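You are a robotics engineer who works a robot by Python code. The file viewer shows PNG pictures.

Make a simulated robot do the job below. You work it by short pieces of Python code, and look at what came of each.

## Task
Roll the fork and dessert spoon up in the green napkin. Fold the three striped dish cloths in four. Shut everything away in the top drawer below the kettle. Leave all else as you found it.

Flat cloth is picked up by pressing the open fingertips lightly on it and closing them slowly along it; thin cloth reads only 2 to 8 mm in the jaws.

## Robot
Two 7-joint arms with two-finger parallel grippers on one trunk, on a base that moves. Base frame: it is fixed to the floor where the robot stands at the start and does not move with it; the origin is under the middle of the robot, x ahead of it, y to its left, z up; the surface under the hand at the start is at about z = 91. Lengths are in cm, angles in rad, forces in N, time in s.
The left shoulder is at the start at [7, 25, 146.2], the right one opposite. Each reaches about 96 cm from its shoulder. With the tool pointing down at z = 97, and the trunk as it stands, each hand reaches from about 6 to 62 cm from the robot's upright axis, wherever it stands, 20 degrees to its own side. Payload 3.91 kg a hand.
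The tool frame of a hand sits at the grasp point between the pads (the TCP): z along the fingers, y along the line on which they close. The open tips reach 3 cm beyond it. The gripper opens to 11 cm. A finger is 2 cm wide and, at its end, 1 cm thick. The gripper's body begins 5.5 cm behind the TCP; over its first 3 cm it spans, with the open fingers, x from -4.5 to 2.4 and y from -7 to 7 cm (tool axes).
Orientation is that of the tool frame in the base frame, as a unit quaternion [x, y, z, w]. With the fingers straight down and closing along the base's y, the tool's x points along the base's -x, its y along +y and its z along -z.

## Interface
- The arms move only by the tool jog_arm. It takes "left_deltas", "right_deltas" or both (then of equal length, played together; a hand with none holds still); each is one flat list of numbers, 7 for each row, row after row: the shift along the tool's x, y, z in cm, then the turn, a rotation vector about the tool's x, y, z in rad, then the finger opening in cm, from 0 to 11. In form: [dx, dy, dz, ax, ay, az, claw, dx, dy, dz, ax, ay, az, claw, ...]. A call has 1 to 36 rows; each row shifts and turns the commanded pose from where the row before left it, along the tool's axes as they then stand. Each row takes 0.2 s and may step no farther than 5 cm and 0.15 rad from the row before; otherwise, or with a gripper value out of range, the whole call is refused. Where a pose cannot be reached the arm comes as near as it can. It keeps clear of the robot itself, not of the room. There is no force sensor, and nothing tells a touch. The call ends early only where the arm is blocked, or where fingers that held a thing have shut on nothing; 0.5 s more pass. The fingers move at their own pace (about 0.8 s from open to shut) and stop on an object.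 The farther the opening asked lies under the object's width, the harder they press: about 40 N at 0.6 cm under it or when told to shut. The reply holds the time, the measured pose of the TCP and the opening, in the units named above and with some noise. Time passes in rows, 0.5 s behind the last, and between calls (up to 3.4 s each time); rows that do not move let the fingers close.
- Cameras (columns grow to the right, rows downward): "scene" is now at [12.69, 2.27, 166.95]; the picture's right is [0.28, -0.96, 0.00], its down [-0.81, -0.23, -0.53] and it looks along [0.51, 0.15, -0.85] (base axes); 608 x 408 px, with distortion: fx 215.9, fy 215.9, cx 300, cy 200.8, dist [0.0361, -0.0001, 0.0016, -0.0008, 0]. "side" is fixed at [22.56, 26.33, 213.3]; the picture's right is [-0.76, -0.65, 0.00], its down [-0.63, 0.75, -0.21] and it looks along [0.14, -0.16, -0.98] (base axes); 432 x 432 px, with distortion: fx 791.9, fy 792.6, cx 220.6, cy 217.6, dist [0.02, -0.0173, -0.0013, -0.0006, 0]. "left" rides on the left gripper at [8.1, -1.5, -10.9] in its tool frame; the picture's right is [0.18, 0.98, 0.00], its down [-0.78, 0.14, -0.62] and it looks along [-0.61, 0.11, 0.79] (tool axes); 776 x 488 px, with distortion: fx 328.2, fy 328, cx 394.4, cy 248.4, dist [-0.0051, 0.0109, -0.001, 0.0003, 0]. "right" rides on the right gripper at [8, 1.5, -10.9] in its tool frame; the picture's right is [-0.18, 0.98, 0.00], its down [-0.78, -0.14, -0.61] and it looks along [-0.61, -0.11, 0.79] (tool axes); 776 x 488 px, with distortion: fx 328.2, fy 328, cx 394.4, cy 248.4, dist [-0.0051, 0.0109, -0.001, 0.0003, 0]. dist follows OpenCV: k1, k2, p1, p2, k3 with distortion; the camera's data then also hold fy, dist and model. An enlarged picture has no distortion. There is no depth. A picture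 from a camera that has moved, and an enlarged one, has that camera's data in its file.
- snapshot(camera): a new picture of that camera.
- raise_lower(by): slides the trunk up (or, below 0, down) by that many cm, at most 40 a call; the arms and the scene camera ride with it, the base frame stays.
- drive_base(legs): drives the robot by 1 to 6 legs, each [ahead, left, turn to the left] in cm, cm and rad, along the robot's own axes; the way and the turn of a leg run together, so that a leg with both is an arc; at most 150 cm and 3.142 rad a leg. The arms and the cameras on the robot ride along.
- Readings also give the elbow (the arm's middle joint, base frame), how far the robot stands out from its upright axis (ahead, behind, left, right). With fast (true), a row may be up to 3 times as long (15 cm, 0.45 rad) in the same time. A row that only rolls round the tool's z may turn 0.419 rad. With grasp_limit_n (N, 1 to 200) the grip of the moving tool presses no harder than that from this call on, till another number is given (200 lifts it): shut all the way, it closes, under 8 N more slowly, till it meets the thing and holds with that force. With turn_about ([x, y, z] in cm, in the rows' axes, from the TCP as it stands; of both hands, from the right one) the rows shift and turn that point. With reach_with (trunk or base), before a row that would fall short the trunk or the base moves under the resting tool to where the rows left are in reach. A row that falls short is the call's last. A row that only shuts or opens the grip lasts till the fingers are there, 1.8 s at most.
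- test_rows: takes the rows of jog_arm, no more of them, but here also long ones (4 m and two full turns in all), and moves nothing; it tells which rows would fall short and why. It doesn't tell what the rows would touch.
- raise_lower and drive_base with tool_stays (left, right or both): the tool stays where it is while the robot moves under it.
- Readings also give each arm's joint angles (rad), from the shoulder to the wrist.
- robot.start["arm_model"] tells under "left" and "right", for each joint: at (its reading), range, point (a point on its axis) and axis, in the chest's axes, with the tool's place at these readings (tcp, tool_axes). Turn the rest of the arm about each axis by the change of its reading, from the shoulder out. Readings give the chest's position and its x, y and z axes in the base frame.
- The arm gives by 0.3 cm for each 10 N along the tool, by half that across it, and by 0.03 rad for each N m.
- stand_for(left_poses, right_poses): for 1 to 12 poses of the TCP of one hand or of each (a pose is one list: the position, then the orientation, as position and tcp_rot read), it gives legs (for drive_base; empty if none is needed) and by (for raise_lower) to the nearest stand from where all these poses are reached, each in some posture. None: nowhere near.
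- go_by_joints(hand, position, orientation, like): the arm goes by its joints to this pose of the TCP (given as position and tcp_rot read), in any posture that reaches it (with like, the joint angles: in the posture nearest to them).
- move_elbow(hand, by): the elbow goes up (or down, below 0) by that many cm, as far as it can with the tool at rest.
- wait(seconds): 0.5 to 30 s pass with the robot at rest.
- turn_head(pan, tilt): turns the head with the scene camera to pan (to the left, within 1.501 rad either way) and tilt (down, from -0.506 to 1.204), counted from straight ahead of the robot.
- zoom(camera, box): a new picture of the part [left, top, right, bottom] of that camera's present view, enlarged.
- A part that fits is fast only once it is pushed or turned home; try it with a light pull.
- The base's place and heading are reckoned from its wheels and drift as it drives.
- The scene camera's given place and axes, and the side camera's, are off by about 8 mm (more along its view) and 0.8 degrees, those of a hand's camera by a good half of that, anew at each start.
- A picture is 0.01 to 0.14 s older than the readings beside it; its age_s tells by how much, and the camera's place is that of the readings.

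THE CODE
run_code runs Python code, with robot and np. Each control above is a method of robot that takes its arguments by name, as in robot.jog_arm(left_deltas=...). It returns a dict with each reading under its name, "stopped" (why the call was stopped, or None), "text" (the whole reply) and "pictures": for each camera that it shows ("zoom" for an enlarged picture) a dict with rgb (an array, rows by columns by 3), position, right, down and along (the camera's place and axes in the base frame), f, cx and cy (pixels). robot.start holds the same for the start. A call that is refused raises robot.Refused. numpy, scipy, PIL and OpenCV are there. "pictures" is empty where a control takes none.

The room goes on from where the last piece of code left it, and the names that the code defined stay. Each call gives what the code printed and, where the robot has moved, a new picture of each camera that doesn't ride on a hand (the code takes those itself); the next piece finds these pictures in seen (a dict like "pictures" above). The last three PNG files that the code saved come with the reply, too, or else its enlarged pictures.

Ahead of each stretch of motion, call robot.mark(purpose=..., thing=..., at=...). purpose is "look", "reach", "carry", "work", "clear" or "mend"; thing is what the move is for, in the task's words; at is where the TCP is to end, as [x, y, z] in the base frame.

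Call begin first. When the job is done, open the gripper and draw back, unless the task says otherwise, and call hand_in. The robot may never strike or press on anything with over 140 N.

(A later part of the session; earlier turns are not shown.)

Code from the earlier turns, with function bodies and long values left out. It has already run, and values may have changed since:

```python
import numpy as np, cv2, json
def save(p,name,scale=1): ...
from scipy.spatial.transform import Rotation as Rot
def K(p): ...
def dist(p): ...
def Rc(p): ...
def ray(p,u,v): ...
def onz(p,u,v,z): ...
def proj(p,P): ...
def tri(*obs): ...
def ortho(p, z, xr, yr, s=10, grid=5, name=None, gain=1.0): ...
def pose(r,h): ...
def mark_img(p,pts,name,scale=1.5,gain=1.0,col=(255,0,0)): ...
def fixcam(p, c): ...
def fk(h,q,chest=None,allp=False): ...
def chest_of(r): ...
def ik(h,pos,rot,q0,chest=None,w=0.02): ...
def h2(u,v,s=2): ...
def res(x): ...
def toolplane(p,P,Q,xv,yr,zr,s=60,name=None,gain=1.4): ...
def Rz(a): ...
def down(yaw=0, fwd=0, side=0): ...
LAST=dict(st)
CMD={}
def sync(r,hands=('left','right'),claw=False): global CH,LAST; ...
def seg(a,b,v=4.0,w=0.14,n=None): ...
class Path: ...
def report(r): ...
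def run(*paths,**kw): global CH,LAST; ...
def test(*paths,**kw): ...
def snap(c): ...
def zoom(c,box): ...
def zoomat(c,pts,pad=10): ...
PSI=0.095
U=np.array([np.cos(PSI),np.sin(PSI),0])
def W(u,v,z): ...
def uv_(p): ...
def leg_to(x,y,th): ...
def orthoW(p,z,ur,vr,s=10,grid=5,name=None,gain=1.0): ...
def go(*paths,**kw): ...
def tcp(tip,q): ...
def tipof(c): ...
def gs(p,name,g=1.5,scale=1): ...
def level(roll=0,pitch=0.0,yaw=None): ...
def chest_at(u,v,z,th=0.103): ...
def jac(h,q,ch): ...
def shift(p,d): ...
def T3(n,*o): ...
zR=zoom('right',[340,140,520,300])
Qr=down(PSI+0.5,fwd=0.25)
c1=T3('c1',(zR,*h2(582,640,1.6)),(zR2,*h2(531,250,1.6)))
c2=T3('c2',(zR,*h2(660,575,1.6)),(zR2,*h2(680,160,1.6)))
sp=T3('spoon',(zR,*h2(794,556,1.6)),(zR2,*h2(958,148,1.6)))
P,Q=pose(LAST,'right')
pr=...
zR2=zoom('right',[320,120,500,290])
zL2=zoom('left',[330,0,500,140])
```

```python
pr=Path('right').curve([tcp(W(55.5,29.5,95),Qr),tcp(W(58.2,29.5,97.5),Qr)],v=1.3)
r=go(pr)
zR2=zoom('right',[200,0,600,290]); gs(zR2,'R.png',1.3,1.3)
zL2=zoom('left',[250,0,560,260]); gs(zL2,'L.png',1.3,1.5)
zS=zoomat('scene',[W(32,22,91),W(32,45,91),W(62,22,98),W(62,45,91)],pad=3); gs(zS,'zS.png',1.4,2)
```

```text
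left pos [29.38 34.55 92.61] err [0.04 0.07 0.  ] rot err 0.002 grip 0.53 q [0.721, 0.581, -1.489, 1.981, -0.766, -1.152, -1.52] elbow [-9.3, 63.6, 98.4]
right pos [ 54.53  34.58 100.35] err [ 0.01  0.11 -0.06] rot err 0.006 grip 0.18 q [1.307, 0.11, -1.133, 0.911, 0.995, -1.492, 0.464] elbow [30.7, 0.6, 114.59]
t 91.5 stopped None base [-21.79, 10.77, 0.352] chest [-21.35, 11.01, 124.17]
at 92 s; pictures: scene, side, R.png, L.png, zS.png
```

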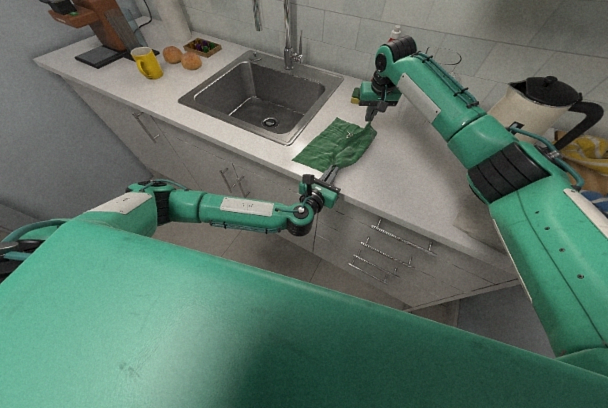

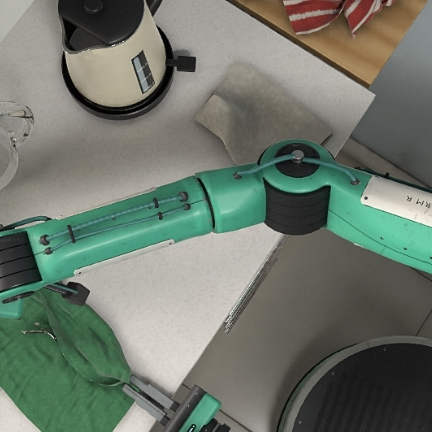

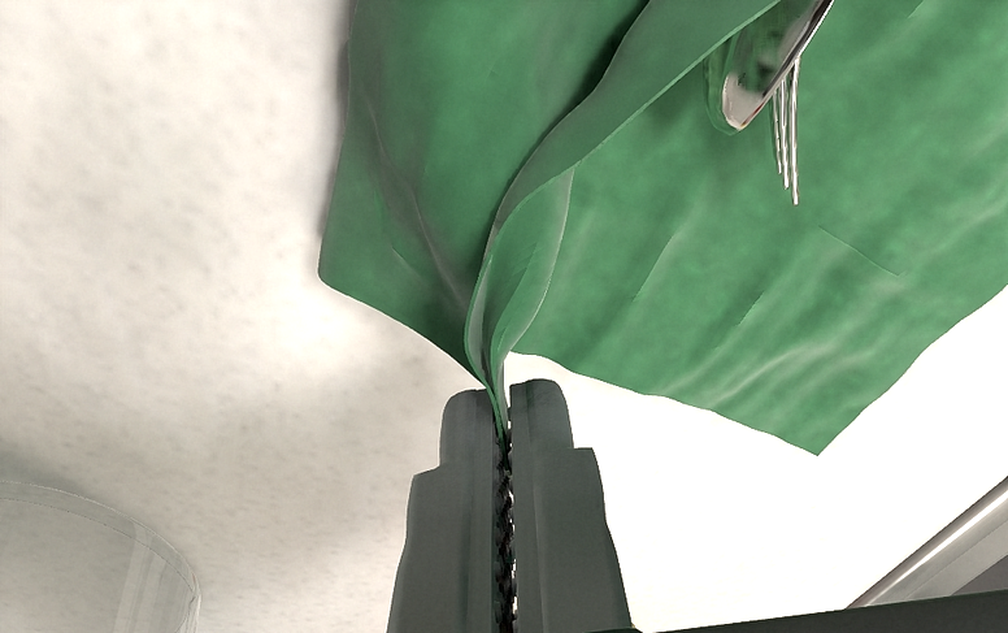

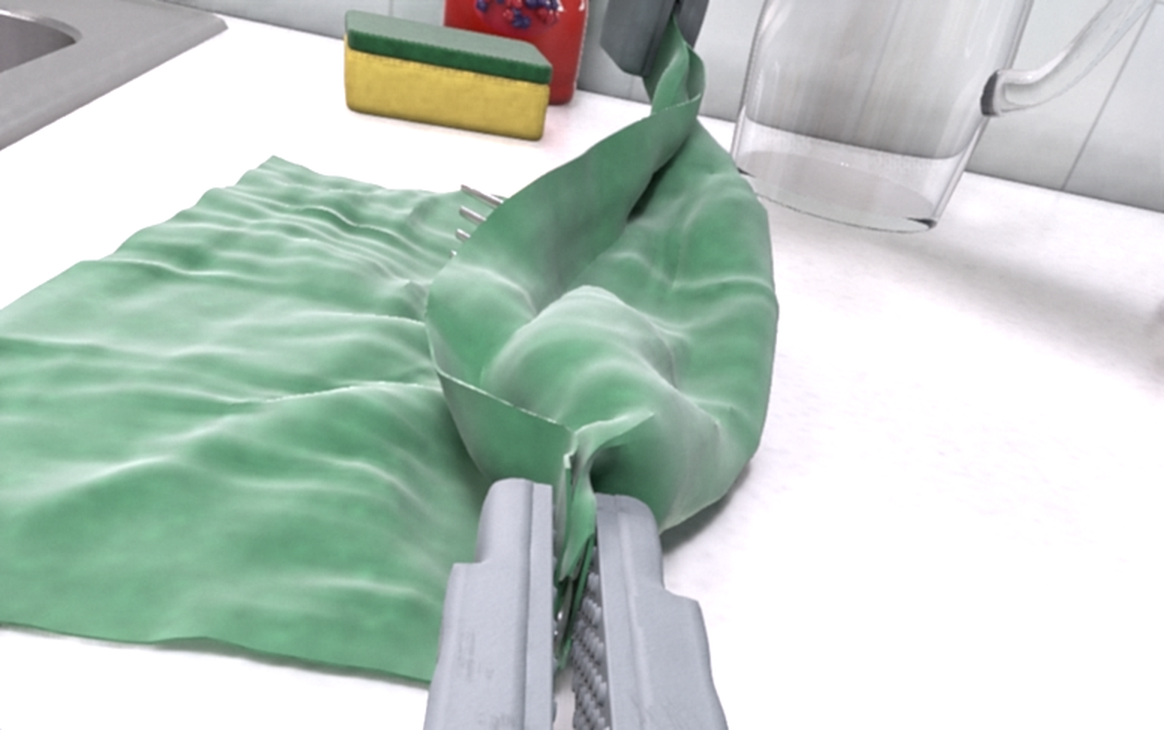

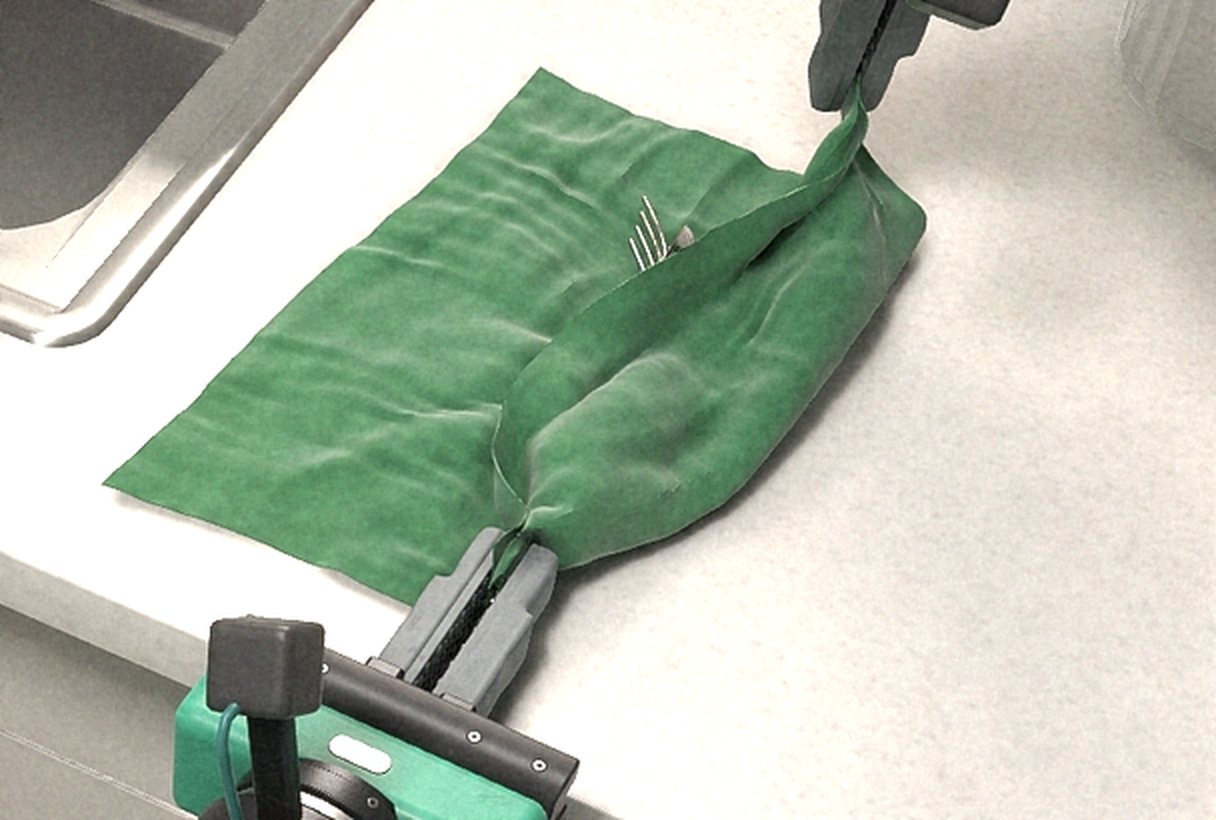

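```python
AX=np.array([0.123,-0.068,1.0]); AX/=np.linalg.norm(AX)
def align(a,b):
    a=a/np.linalg.norm(a); b=b/np.linalg.norm(b); c=np.cross(a,b); s=np.linalg.norm(c)
    return Rot.from_rotvec(c/s*np.arctan2(s,a@b)) if s>1e-9 else Rot.identity()
ZC=90.7
def mandrel(theta,v,hn,hf,u=35.4,dv=0):
    # fingertip centre at (u,v,ZC+hn); heads' centre 14.6 cm on, at height hf
    Q=level(theta,np.arctan2(hn-hf,14.6),PSI+np.arctan2(dv,14.6))*align(AX,np.array([0,0,1.]))
    return tcp(W(u,v,ZC+hn),Q),Q
print(uv_(tipof(CMD['left'])), uv_(CMD['left'][1].apply(AX)))
P,Q=mandrel(0,28.0,1.9,2.6)
pl=Path('left').to(P,Q,n=5)
pr=Path('right').to(tcp(W(58.0,28.0,98.6),Qr),n=4).hold(1)
pr.curve([tcp(W(58.0,32,99.5),Qr),tcp(W(58.2,33.3,96),Qr),tcp(W(58.5,33.2,93.3),Qr)],v=1.2)
r=go(pl,pr)
zR2=zoom('right',[200,0,600,290]); gs(zR2,'R.png',1.3,1.3)
zL2=zoom('left',[250,0,560,260]); gs(zL2,'L.png',1.3,1.5)
zS=zoomat('scene',[W(32,22,91),W(32,45,91),W(62,22,98),W(62,45,91)],pad=3); gs(zS,'zS.png',1.4,2)
```

```text
[35.47104317 31.57110515 92.40245827] [0.99562559 0.07677507 0.05324731]
left pos [29.65 31.2  92.78] err [ 0.06  0.05 -0.04] rot err 0.004 grip 0.53 q [0.731, 0.539, -1.503, 1.977, -0.749, -1.11, -1.545] elbow [-8.11, 62.49, 98.0]
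right pos [54.51 38.31 96.22] err [0.04 0.13 0.01] rot err 0.005 grip 0.18 q [1.288, -0.016, -1.136, 0.712, 0.951, -1.396, 0.417] elbow [28.81, 5.31, 113.89]
t 94.7 stopped None base [-21.79, 10.77, 0.352] chest [-21.35, 11.0, 124.17]
at 95 s; pictures: scene, side, R.png, L.png, zS.png
```

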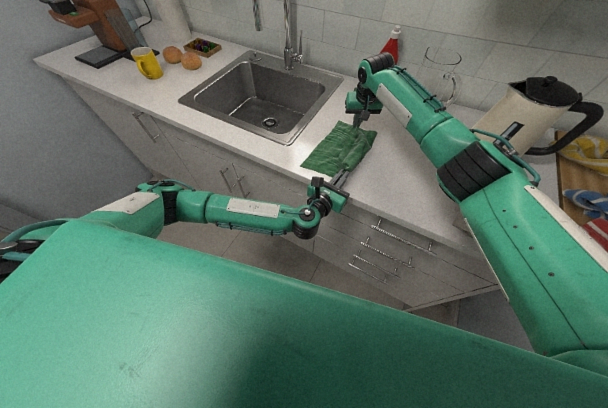

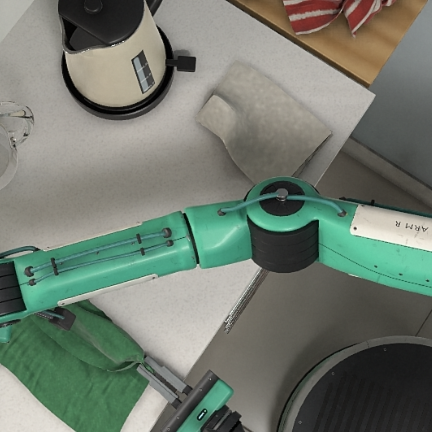

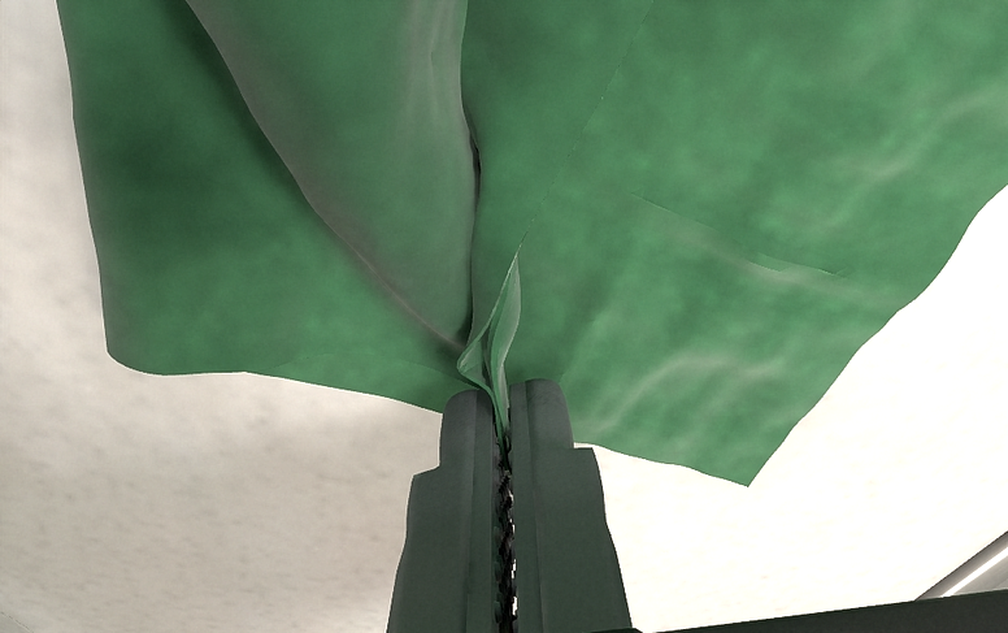

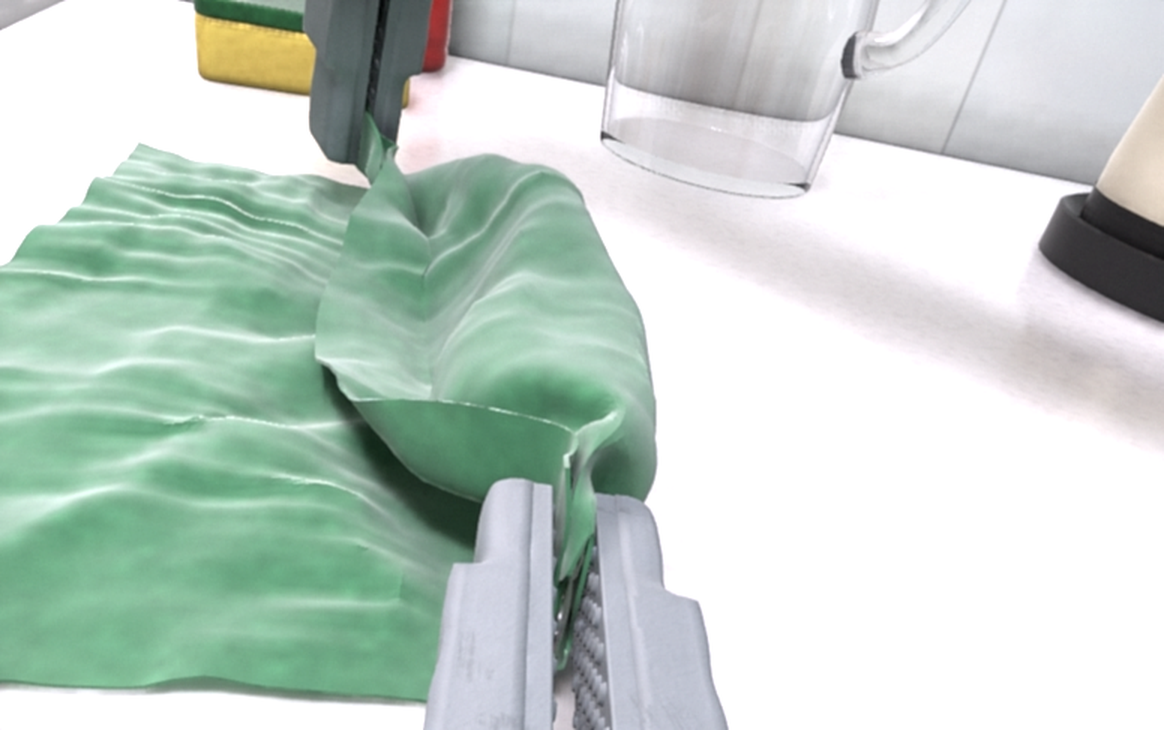

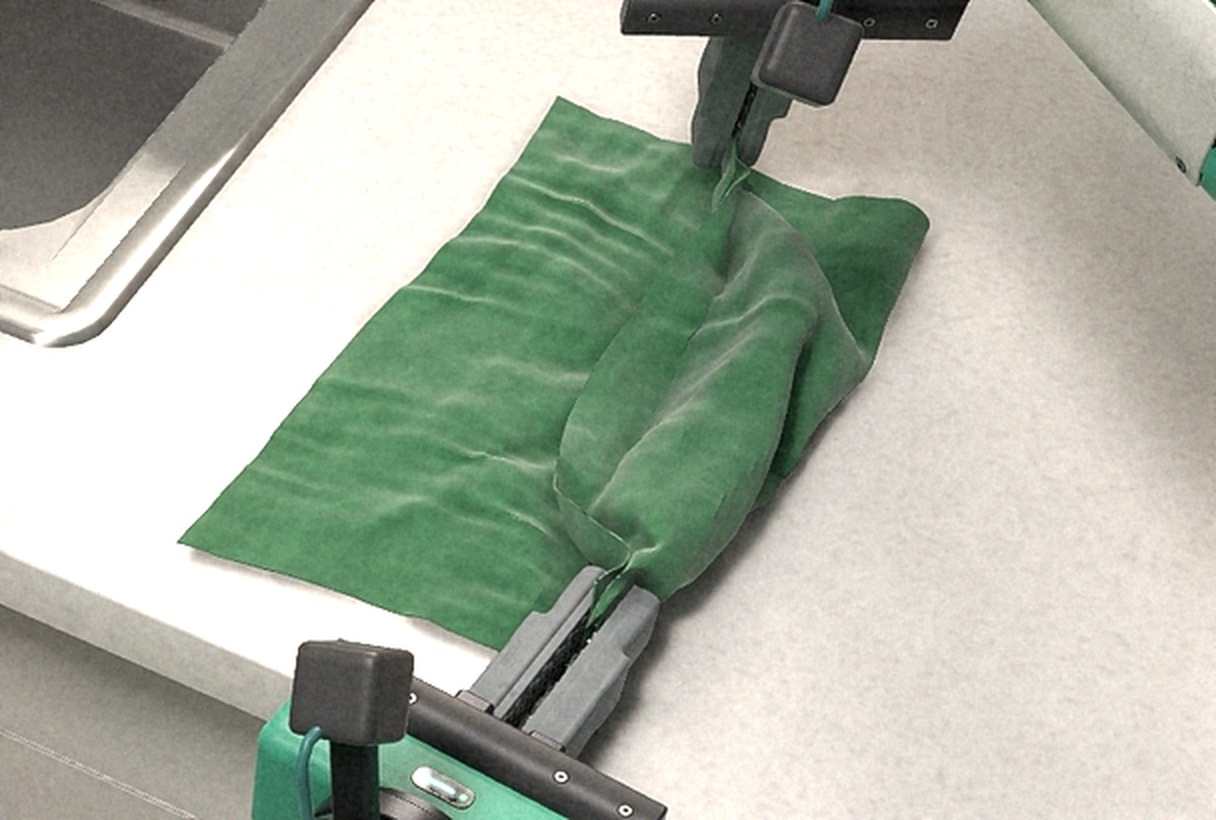

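```python
def sched(t):
    v=28+11*t/(2*np.pi)
    hn=np.interp(t,[0,0.8,1.6,2.5,3.8,4.7,6.3,7.5],[1.9,2.2,2.5,2.9,2.9,2.4,2.4,2.6])
    hf=np.interp(t,[0,0.8,1.57,2.3,3.14,3.9,4.71,5.5,6.28,7.85],[2.6,2.3,2.3,2.5,2.7,2.4,2.0,2.5,2.9,2.8])
    return mandrel(t,v,hn,hf)
pl=Path('left')
for t in np.arange(0.2,7.1,0.2): pl.L.append((*sched(t),0))
test(pl)
for t in np.arange(0,7,0.7):
    P,Q=sched(t)
    body=np.array([[x,y,-5.5] for x in(-4.5,2.4) for y in(-6.4,6.4)])
    fing=np.array([[x,y,z] for x in(-1,1) for y,z in((-1.3,3),(1.3,3),(-1.7,0),(1.7,0),(-1.7,-4),(1.7,-4))])
    print('%.1f'%t,'body max u %.1f'%max(uv_(p)[0] for p in P+Q.apply(body)),'finger min h %.1f'%(min((P+Q.apply(fing))[:,2])-ZC))
```

```text
every row is in reach
0.0 body max u 27.6 finger min h 0.9
0.7 body max u 27.7 finger min h 0.4
1.4 body max u 27.7 finger min h 0.3
2.1 body max u 27.6 finger min h 0.1
2.8 body max u 27.6 finger min h 0.6
3.5 body max u 27.7 finger min h 0.9
4.2 body max u 27.8 finger min h 0.8
4.9 body max u 27.9 finger min h 0.9
5.6 body max u 27.6 finger min h 0.8
6.3 body max u 27.6 finger min h 1.4
at 95 s; pictures: scene, side
```

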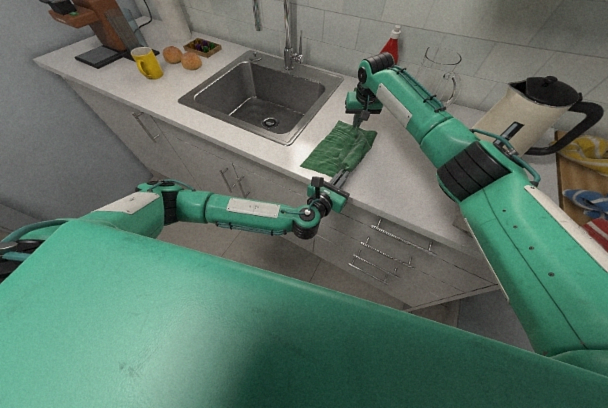

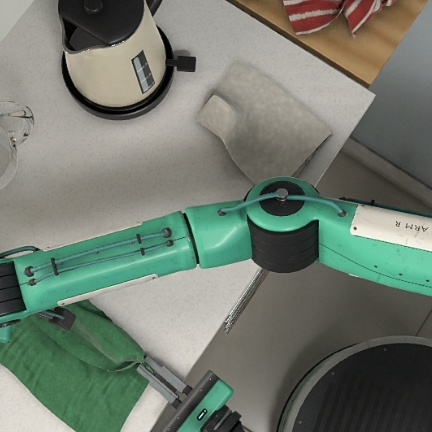

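```python
def sched(t):
    v=28+11*t/(2*np.pi)
    hn=np.interp(t,[0,0.8,1.6,2.2,2.8,3.8,4.7,6.3,7.5],[1.9,2.3,2.8,3.2,2.9,2.7,2.2,2.2,2.7])
    hf=np.interp(t,[0,0.8,1.57,2.3,3.14,3.9,4.71,5.5,6.28,7.85],[2.6,2.3,2.3,2.5,2.7,2.4,2.0,2.5,2.9,2.8])
    return mandrel(t,v,hn,hf)
def spin(t0,t1):
    pl=Path('left'); n=int(np.ceil((t1-t0)/0.135))
    for t in np.linspace(t0,t1,n+1)[1:]: pl.L.append((*sched(t),0))
    return pl
pl=spin(0,2.0)
pr=Path('right').to(tcp(W(58.6,32.5,92.2),Qr),n=4)
robot.mark(purpose='work',thing='green napkin',at=list(sched(6.8)[0]))
r=go(pl,pr)
def looks():
    gs(zoom('right',[200,0,600,290]),'R.png',1.3,1.3)
    gs(zoom('left',[230,0,580,280]),'L.png',1.3,1.3)
    gs(zoomat('scene',[W(32,22,91),W(32,45,91),W(62,22,98),W(62,45,91)],pad=3),'zS.png',1.4,2)
looks()
```

```text
left pos [29.29 34.69 93.54] err [ 0.03  0.01 -0.02] rot err 0.007 grip 0.53 q [0.244, 0.463, -0.923, 1.953, -1.03, -0.654, 0.298] elbow [-20.11, 55.5, 89.0]
right pos [54.65 37.51 95.11] err [0.01 0.01 0.  ] rot err 0.005 grip 0.18 q [1.271, 0.0, -1.136, 0.728, 0.946, -1.388, 0.415] elbow [28.92, 4.59, 113.1]
t 98.2 stopped None base [-21.79, 10.77, 0.352] chest [-21.4, 10.97, 124.1]
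at 98 s; pictures: scene, side, R.png, L.png, zS.png
```

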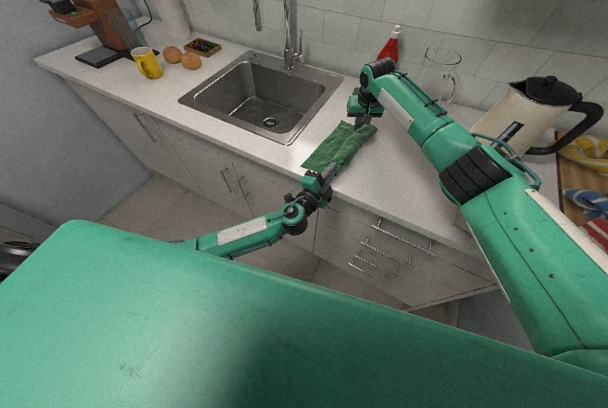

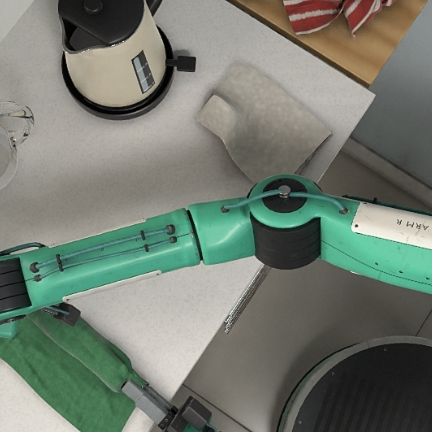

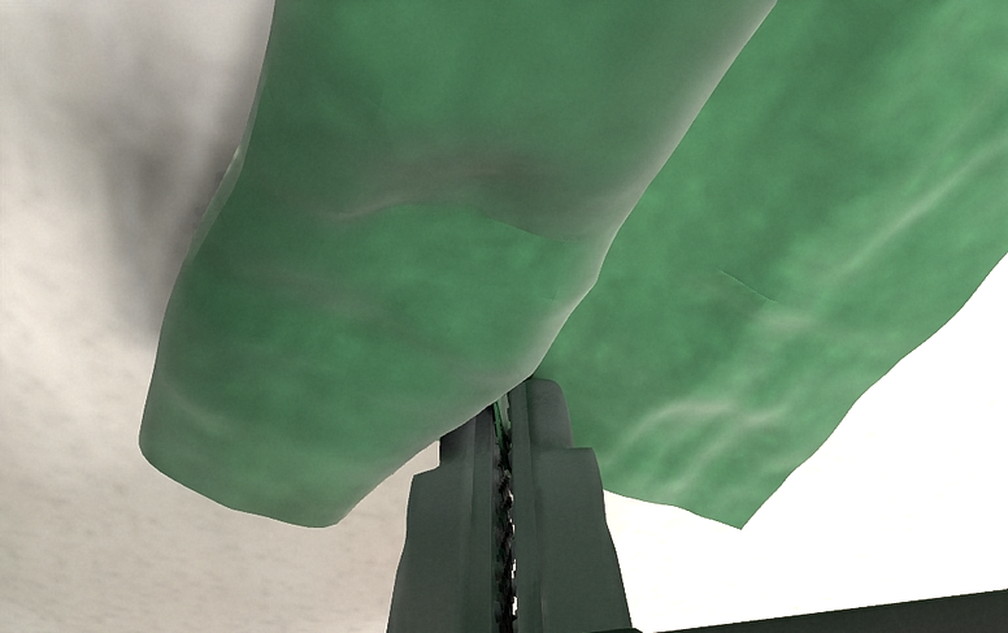

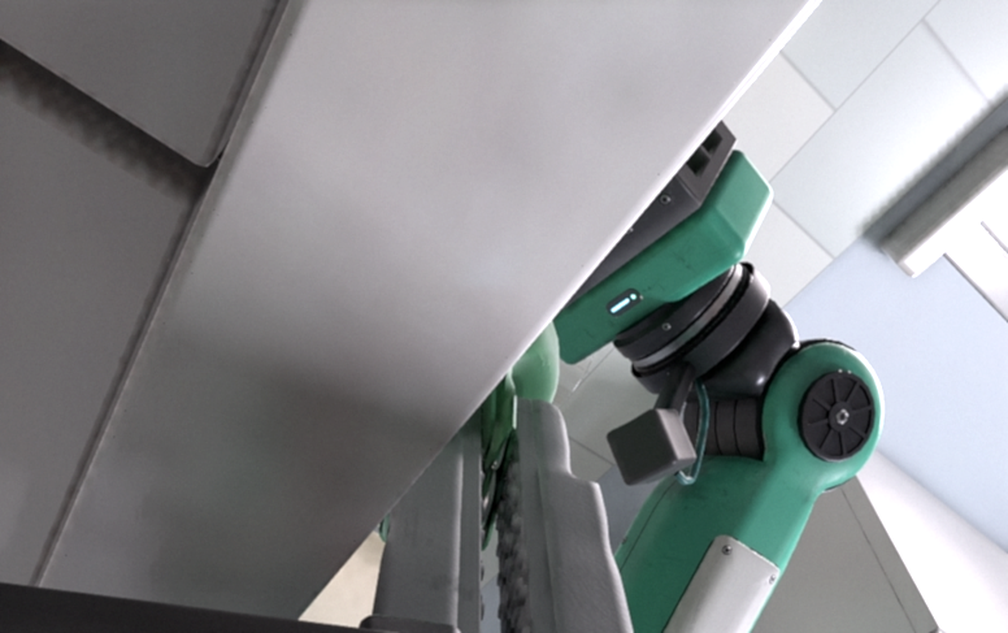

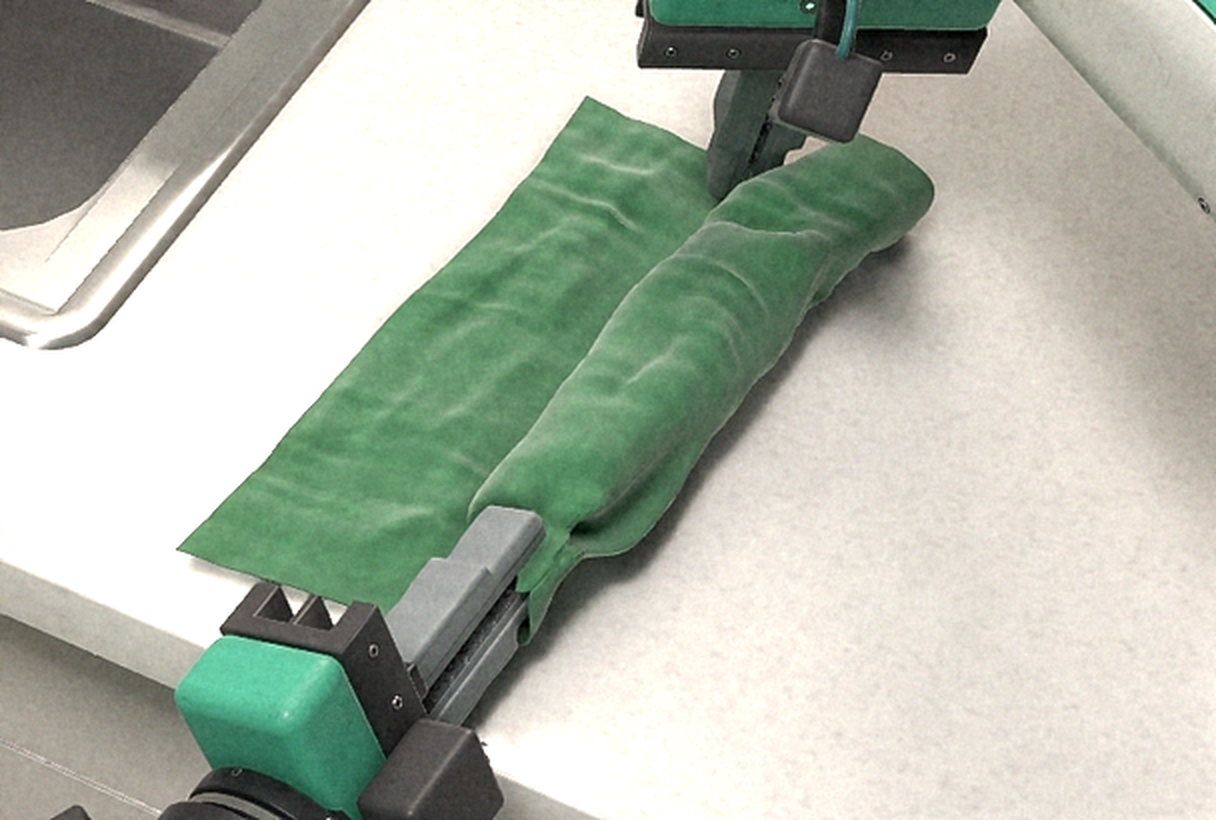

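```python
pr=Path('right').to(d=[0,0,0.02],c=1.4).hold(2).curve([tcp(W(59.5,34,93.5),Qr),tcp(W(59.3,35,98),Qr),tcp(W(57,30,103),Qr)],v=2).curve([tcp(W(52,20,104),Qr),tcp(W(50,14,103),Qr)],q=down(PSI+0.3,fwd=0.25),c=5,v=3.5)
s_=spin(2.0,4.3); pl=Path('left').hold(8); pl.L+=s_.L
r=go(pl,pr)
gs(zoomat('side',[W(32,26,91),W(32,40,91),W(62,26,91),W(62,36,91)]),'zD.png',1.4,2)
gs(zoomat('scene',[W(32,22,91),W(32,45,91),W(62,22,98),W(62,45,91)],pad=3),'zS.png',1.4,2)
```

```text
left pos [28.96 38.07 93.2 ] err [ 0.01  0.04 -0.01] rot err 0.003 grip 0.52 q [-0.091, 0.016, -0.419, 1.981, -0.75, -0.452, 1.834] elbow [-25.51, 35.81, 84.2]
right pos [ 47.92  18.32 105.92] err [0.09 0.06 0.01] rot err 0.003 grip 4.96 q [1.211, 0.536, -1.03, 1.602, 1.058, -1.747, 0.827] elbow [31.18, -16.61, 112.7]
t 104.9 stopped None base [-21.79, 10.77, 0.352] chest [-21.42, 10.82, 124.13]
at 105 s; pictures: scene, side, zD.png, zS.png
```

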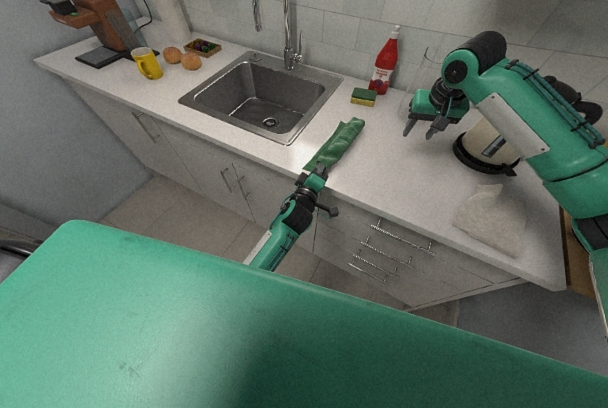

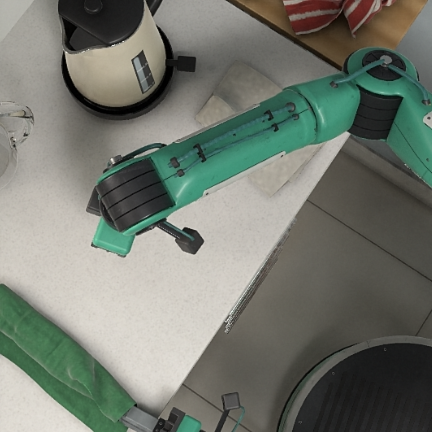

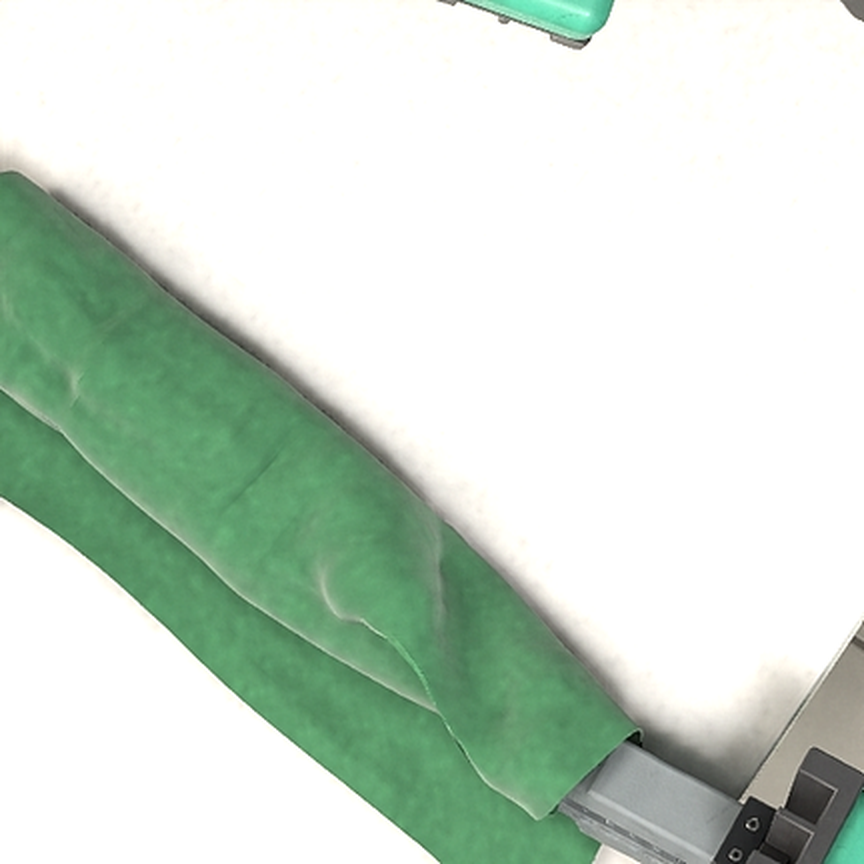

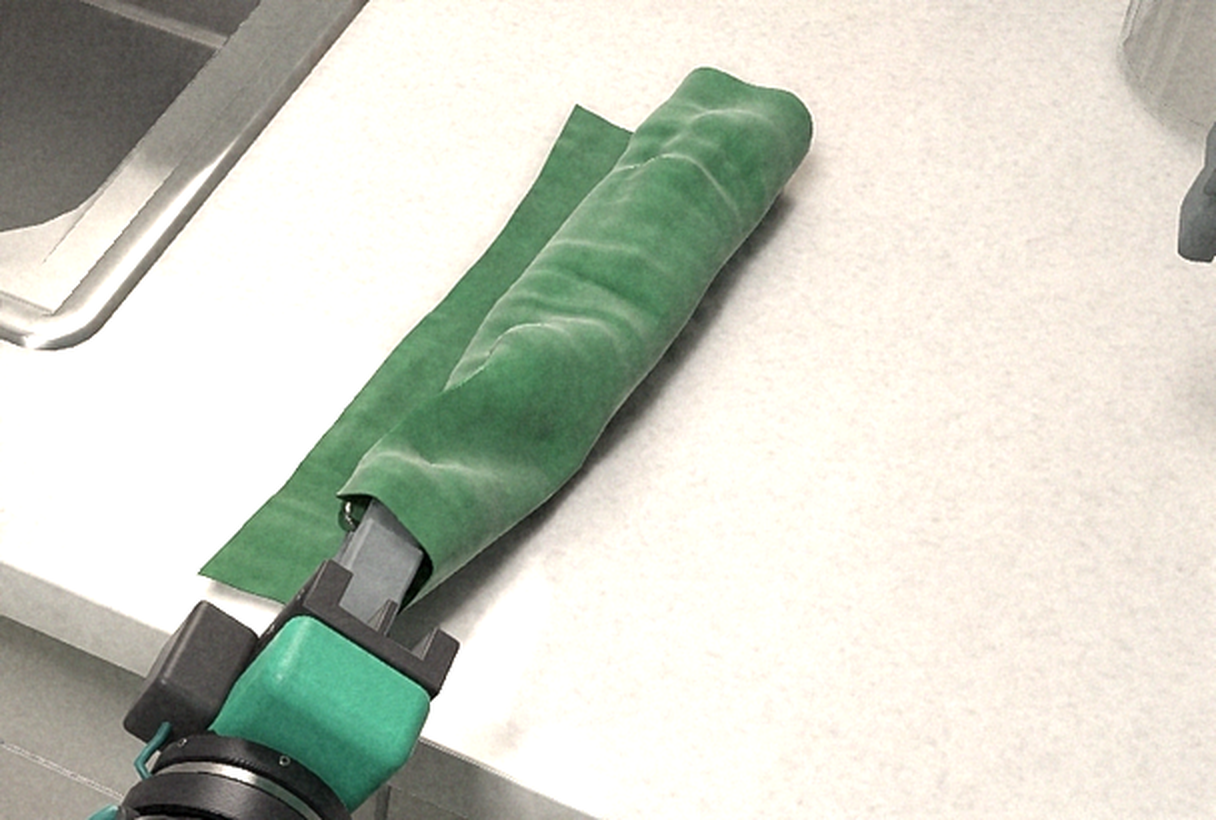

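```python
pl=spin(4.3,6.9)
r=go(pl)
gs(zoom('left',[230,0,580,280]),'L.png',1.3,1.3)
gs(zoomat('scene',[W(32,30,91),W(32,48,91),W(62,30,98),W(62,48,91)],pad=3),'zS.png',1.4,2)
gs(snap('right'),'R.png',1.2,1.3)
```

```text
left pos [28.49 43.44 93.29] err [0.05 0.09 0.04] rot err 0.003 grip 0.5 q [-0.108, -0.162, -0.005, 1.991, 0.789, -0.553, 2.861] elbow [-23.81, 29.8, 84.69]
right pos [ 47.86  18.34 105.92] err [0.03 0.08 0.01] rot err 0.003 grip 4.96 q [1.21, 0.536, -1.03, 1.602, 1.056, -1.745, 0.829] elbow [31.18, -16.61, 112.7]
t 109.3 stopped None base [-21.79, 10.77, 0.352] chest [-21.42, 10.82, 124.16]
at 109 s; pictures: scene, side, L.png, zS.png, R.png
```

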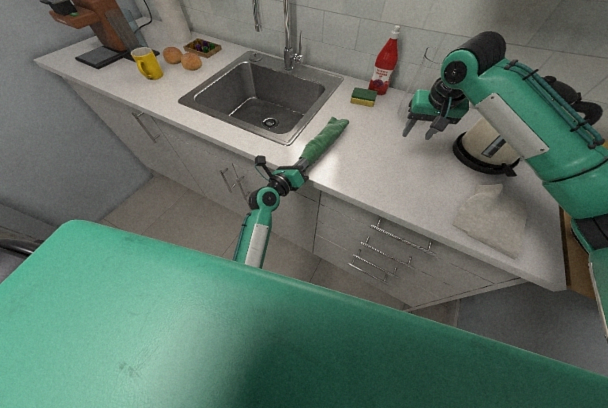

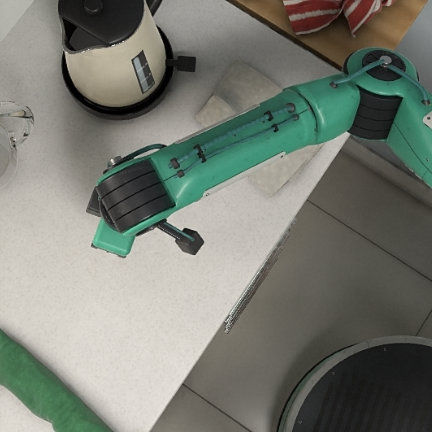

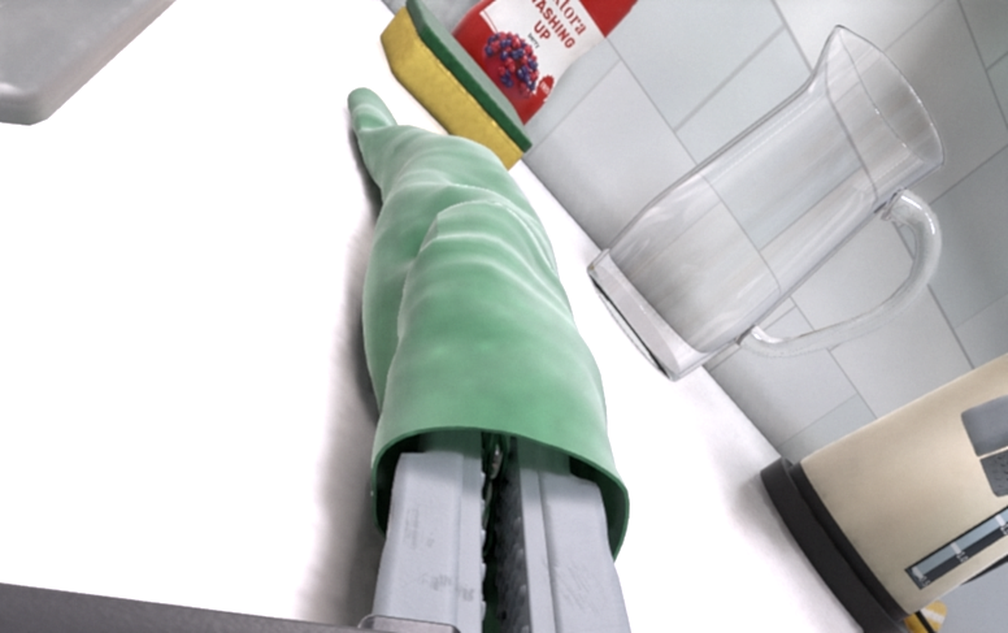

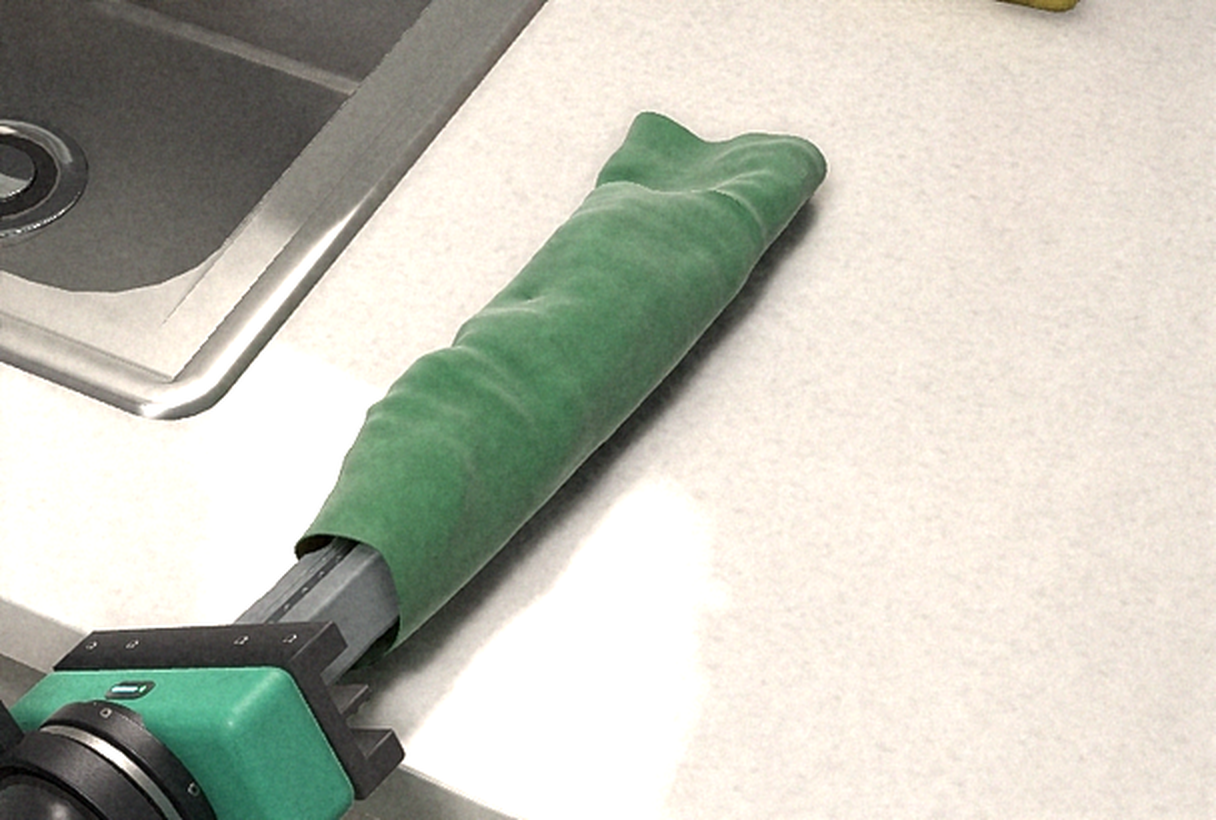

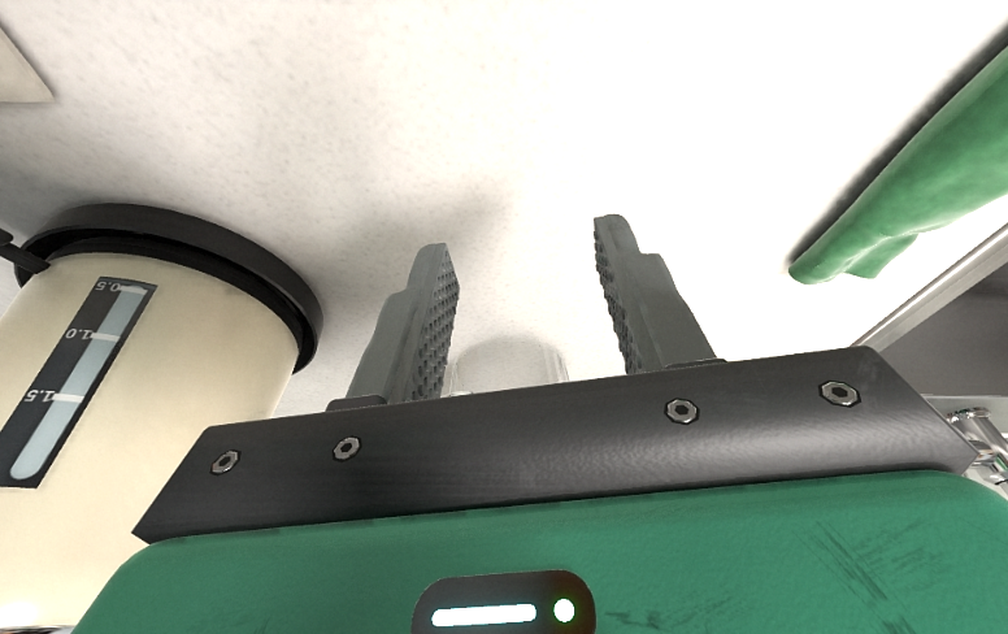

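```python
P,Q=mandrel(6.9,28+11*6.9/(2*np.pi),2.1,2.6)
fing=np.array([[x,y,z] for x in(-1,1) for y,z in((-1.65,3),(1.65,3),(-2.05,0),(2.05,0),(-2.05,-4),(2.05,-4))]); print(min((P+Q.apply(fing))[:,2])-ZC)
pl=Path('left').to(P,Q,n=2).to(d=[0,0,0.02],c=1.3).hold(2).to(d=-2.0*U,v=0.5)
robot.mark(purpose='clear',thing='green napkin',at=list(P-8*U))
r=go(pl)
gs(zoom('left',[280,60,540,280]),'L.png',1.3,1.5)
gs(zoomat('scene',[W(32,30,91),W(32,48,91),W(62,30,98),W(62,48,91)],pad=3),'zS.png',1.4,1.5)
```

```text
0.17914271468015386
left pos [26.4  43.26 92.89] err [-0.05  0.1  -0.01] rot err 0.003 grip 1.31 q [-0.161, -0.155, -0.002, 2.03, 0.833, -0.548, 2.827] elbow [-25.8, 29.3, 84.8]
right pos [ 47.83  18.32 105.94] err [-0.    0.06  0.03] rot err 0.003 grip 4.96 q [1.21, 0.534, -1.03, 1.602, 1.058, -1.747, 0.829] elbow [31.18, -16.61, 112.7]
t 111.4 stopped None base [-21.79, 10.77, 0.352] chest [-21.45, 10.8, 124.12]
at 111 s; pictures: scene, side, L.png, zS.png
```

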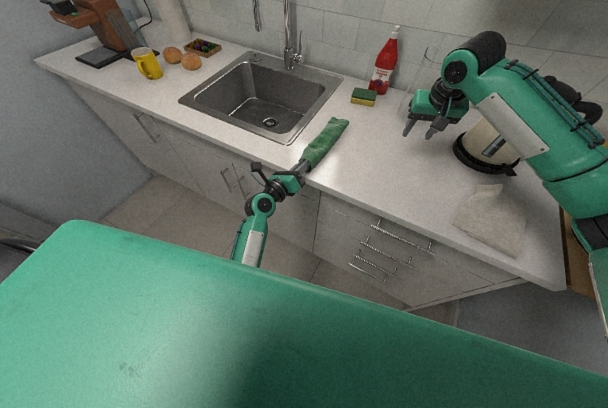

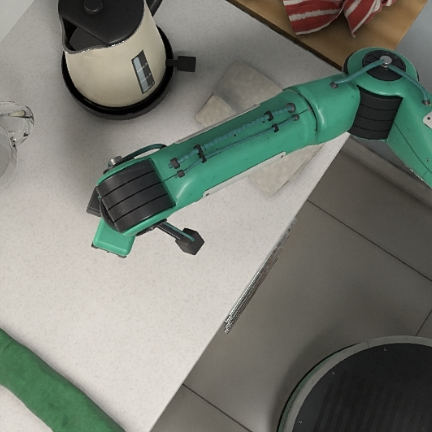

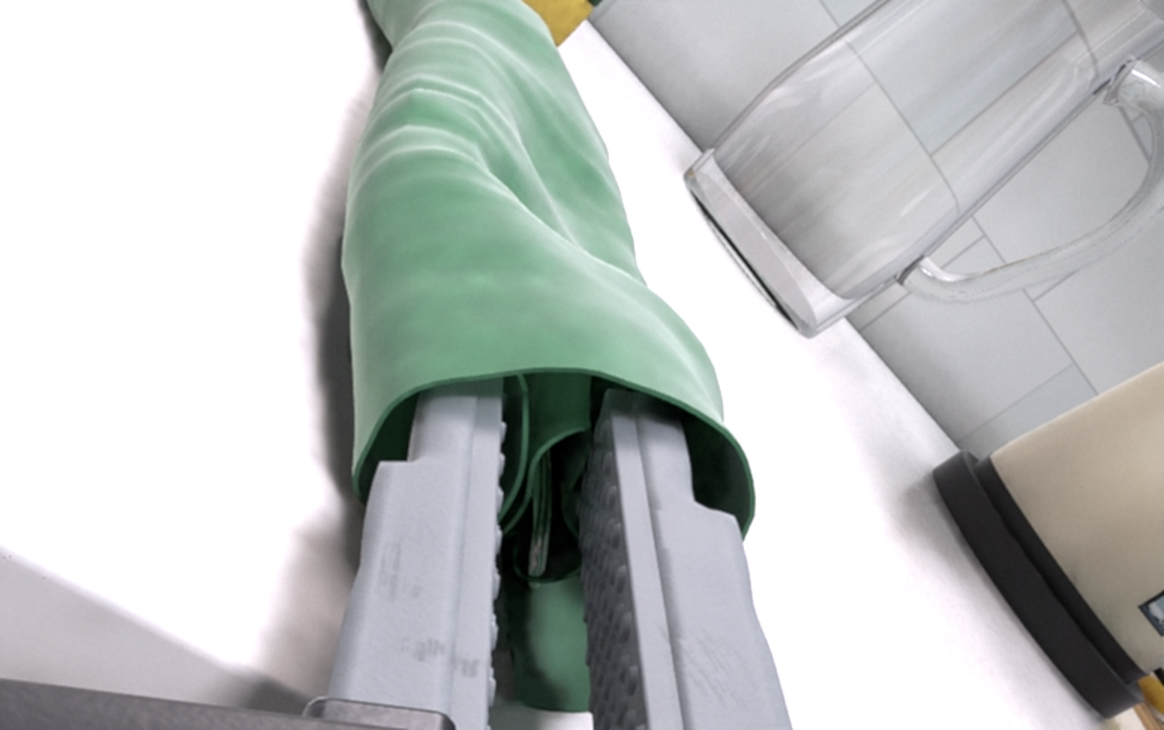

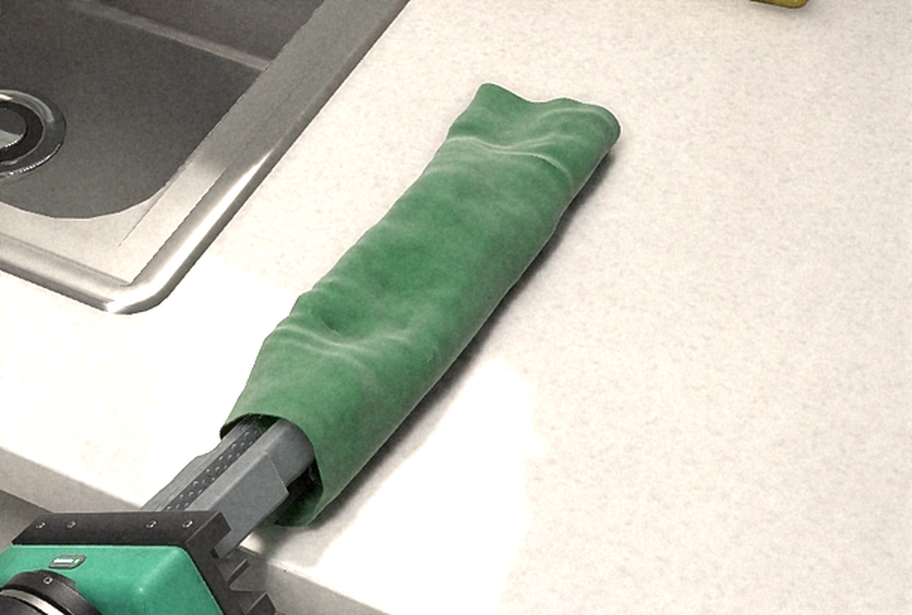

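```python
pl=Path('left').to(d=-2.5*U,v=0.7).to(d=-2.0*U+[0,0,2],v=1.5,c=3)
r=go(pl)
gs(zoom('left',[260,40,520,260]),'L.png',1.3,1.5)
zS=zoomat('scene',[W(29,32,91),W(29,48,91),W(62,32,95),W(62,48,91)],pad=3); gs(zS,'zS.png',1.4,2)
orthoW(zS,92,(26,66),(28,52),s=25,grid=2,name='o1.png',gain=1.3)
```

```text
left pos [22.04 42.79 94.88] err [ 0.07  0.06 -0.02] rot err 0.007 grip 3.0 q [-0.258, -0.164, 0.016, 2.171, 0.819, -0.604, 2.85] elbow [-29.31, 27.71, 85.5]
right pos [ 47.86  18.34 105.92] err [0.03 0.08 0.01] rot err 0.003 grip 4.96 q [1.21, 0.534, -1.03, 1.6, 1.058, -1.747, 0.827] elbow [31.18, -16.61, 112.7]
t 113.1 stopped None base [-21.79, 10.77, 0.352] chest [-21.45, 10.8, 124.12]
at 113 s; pictures: scene, side, L.png, zS.png, o1.png
```

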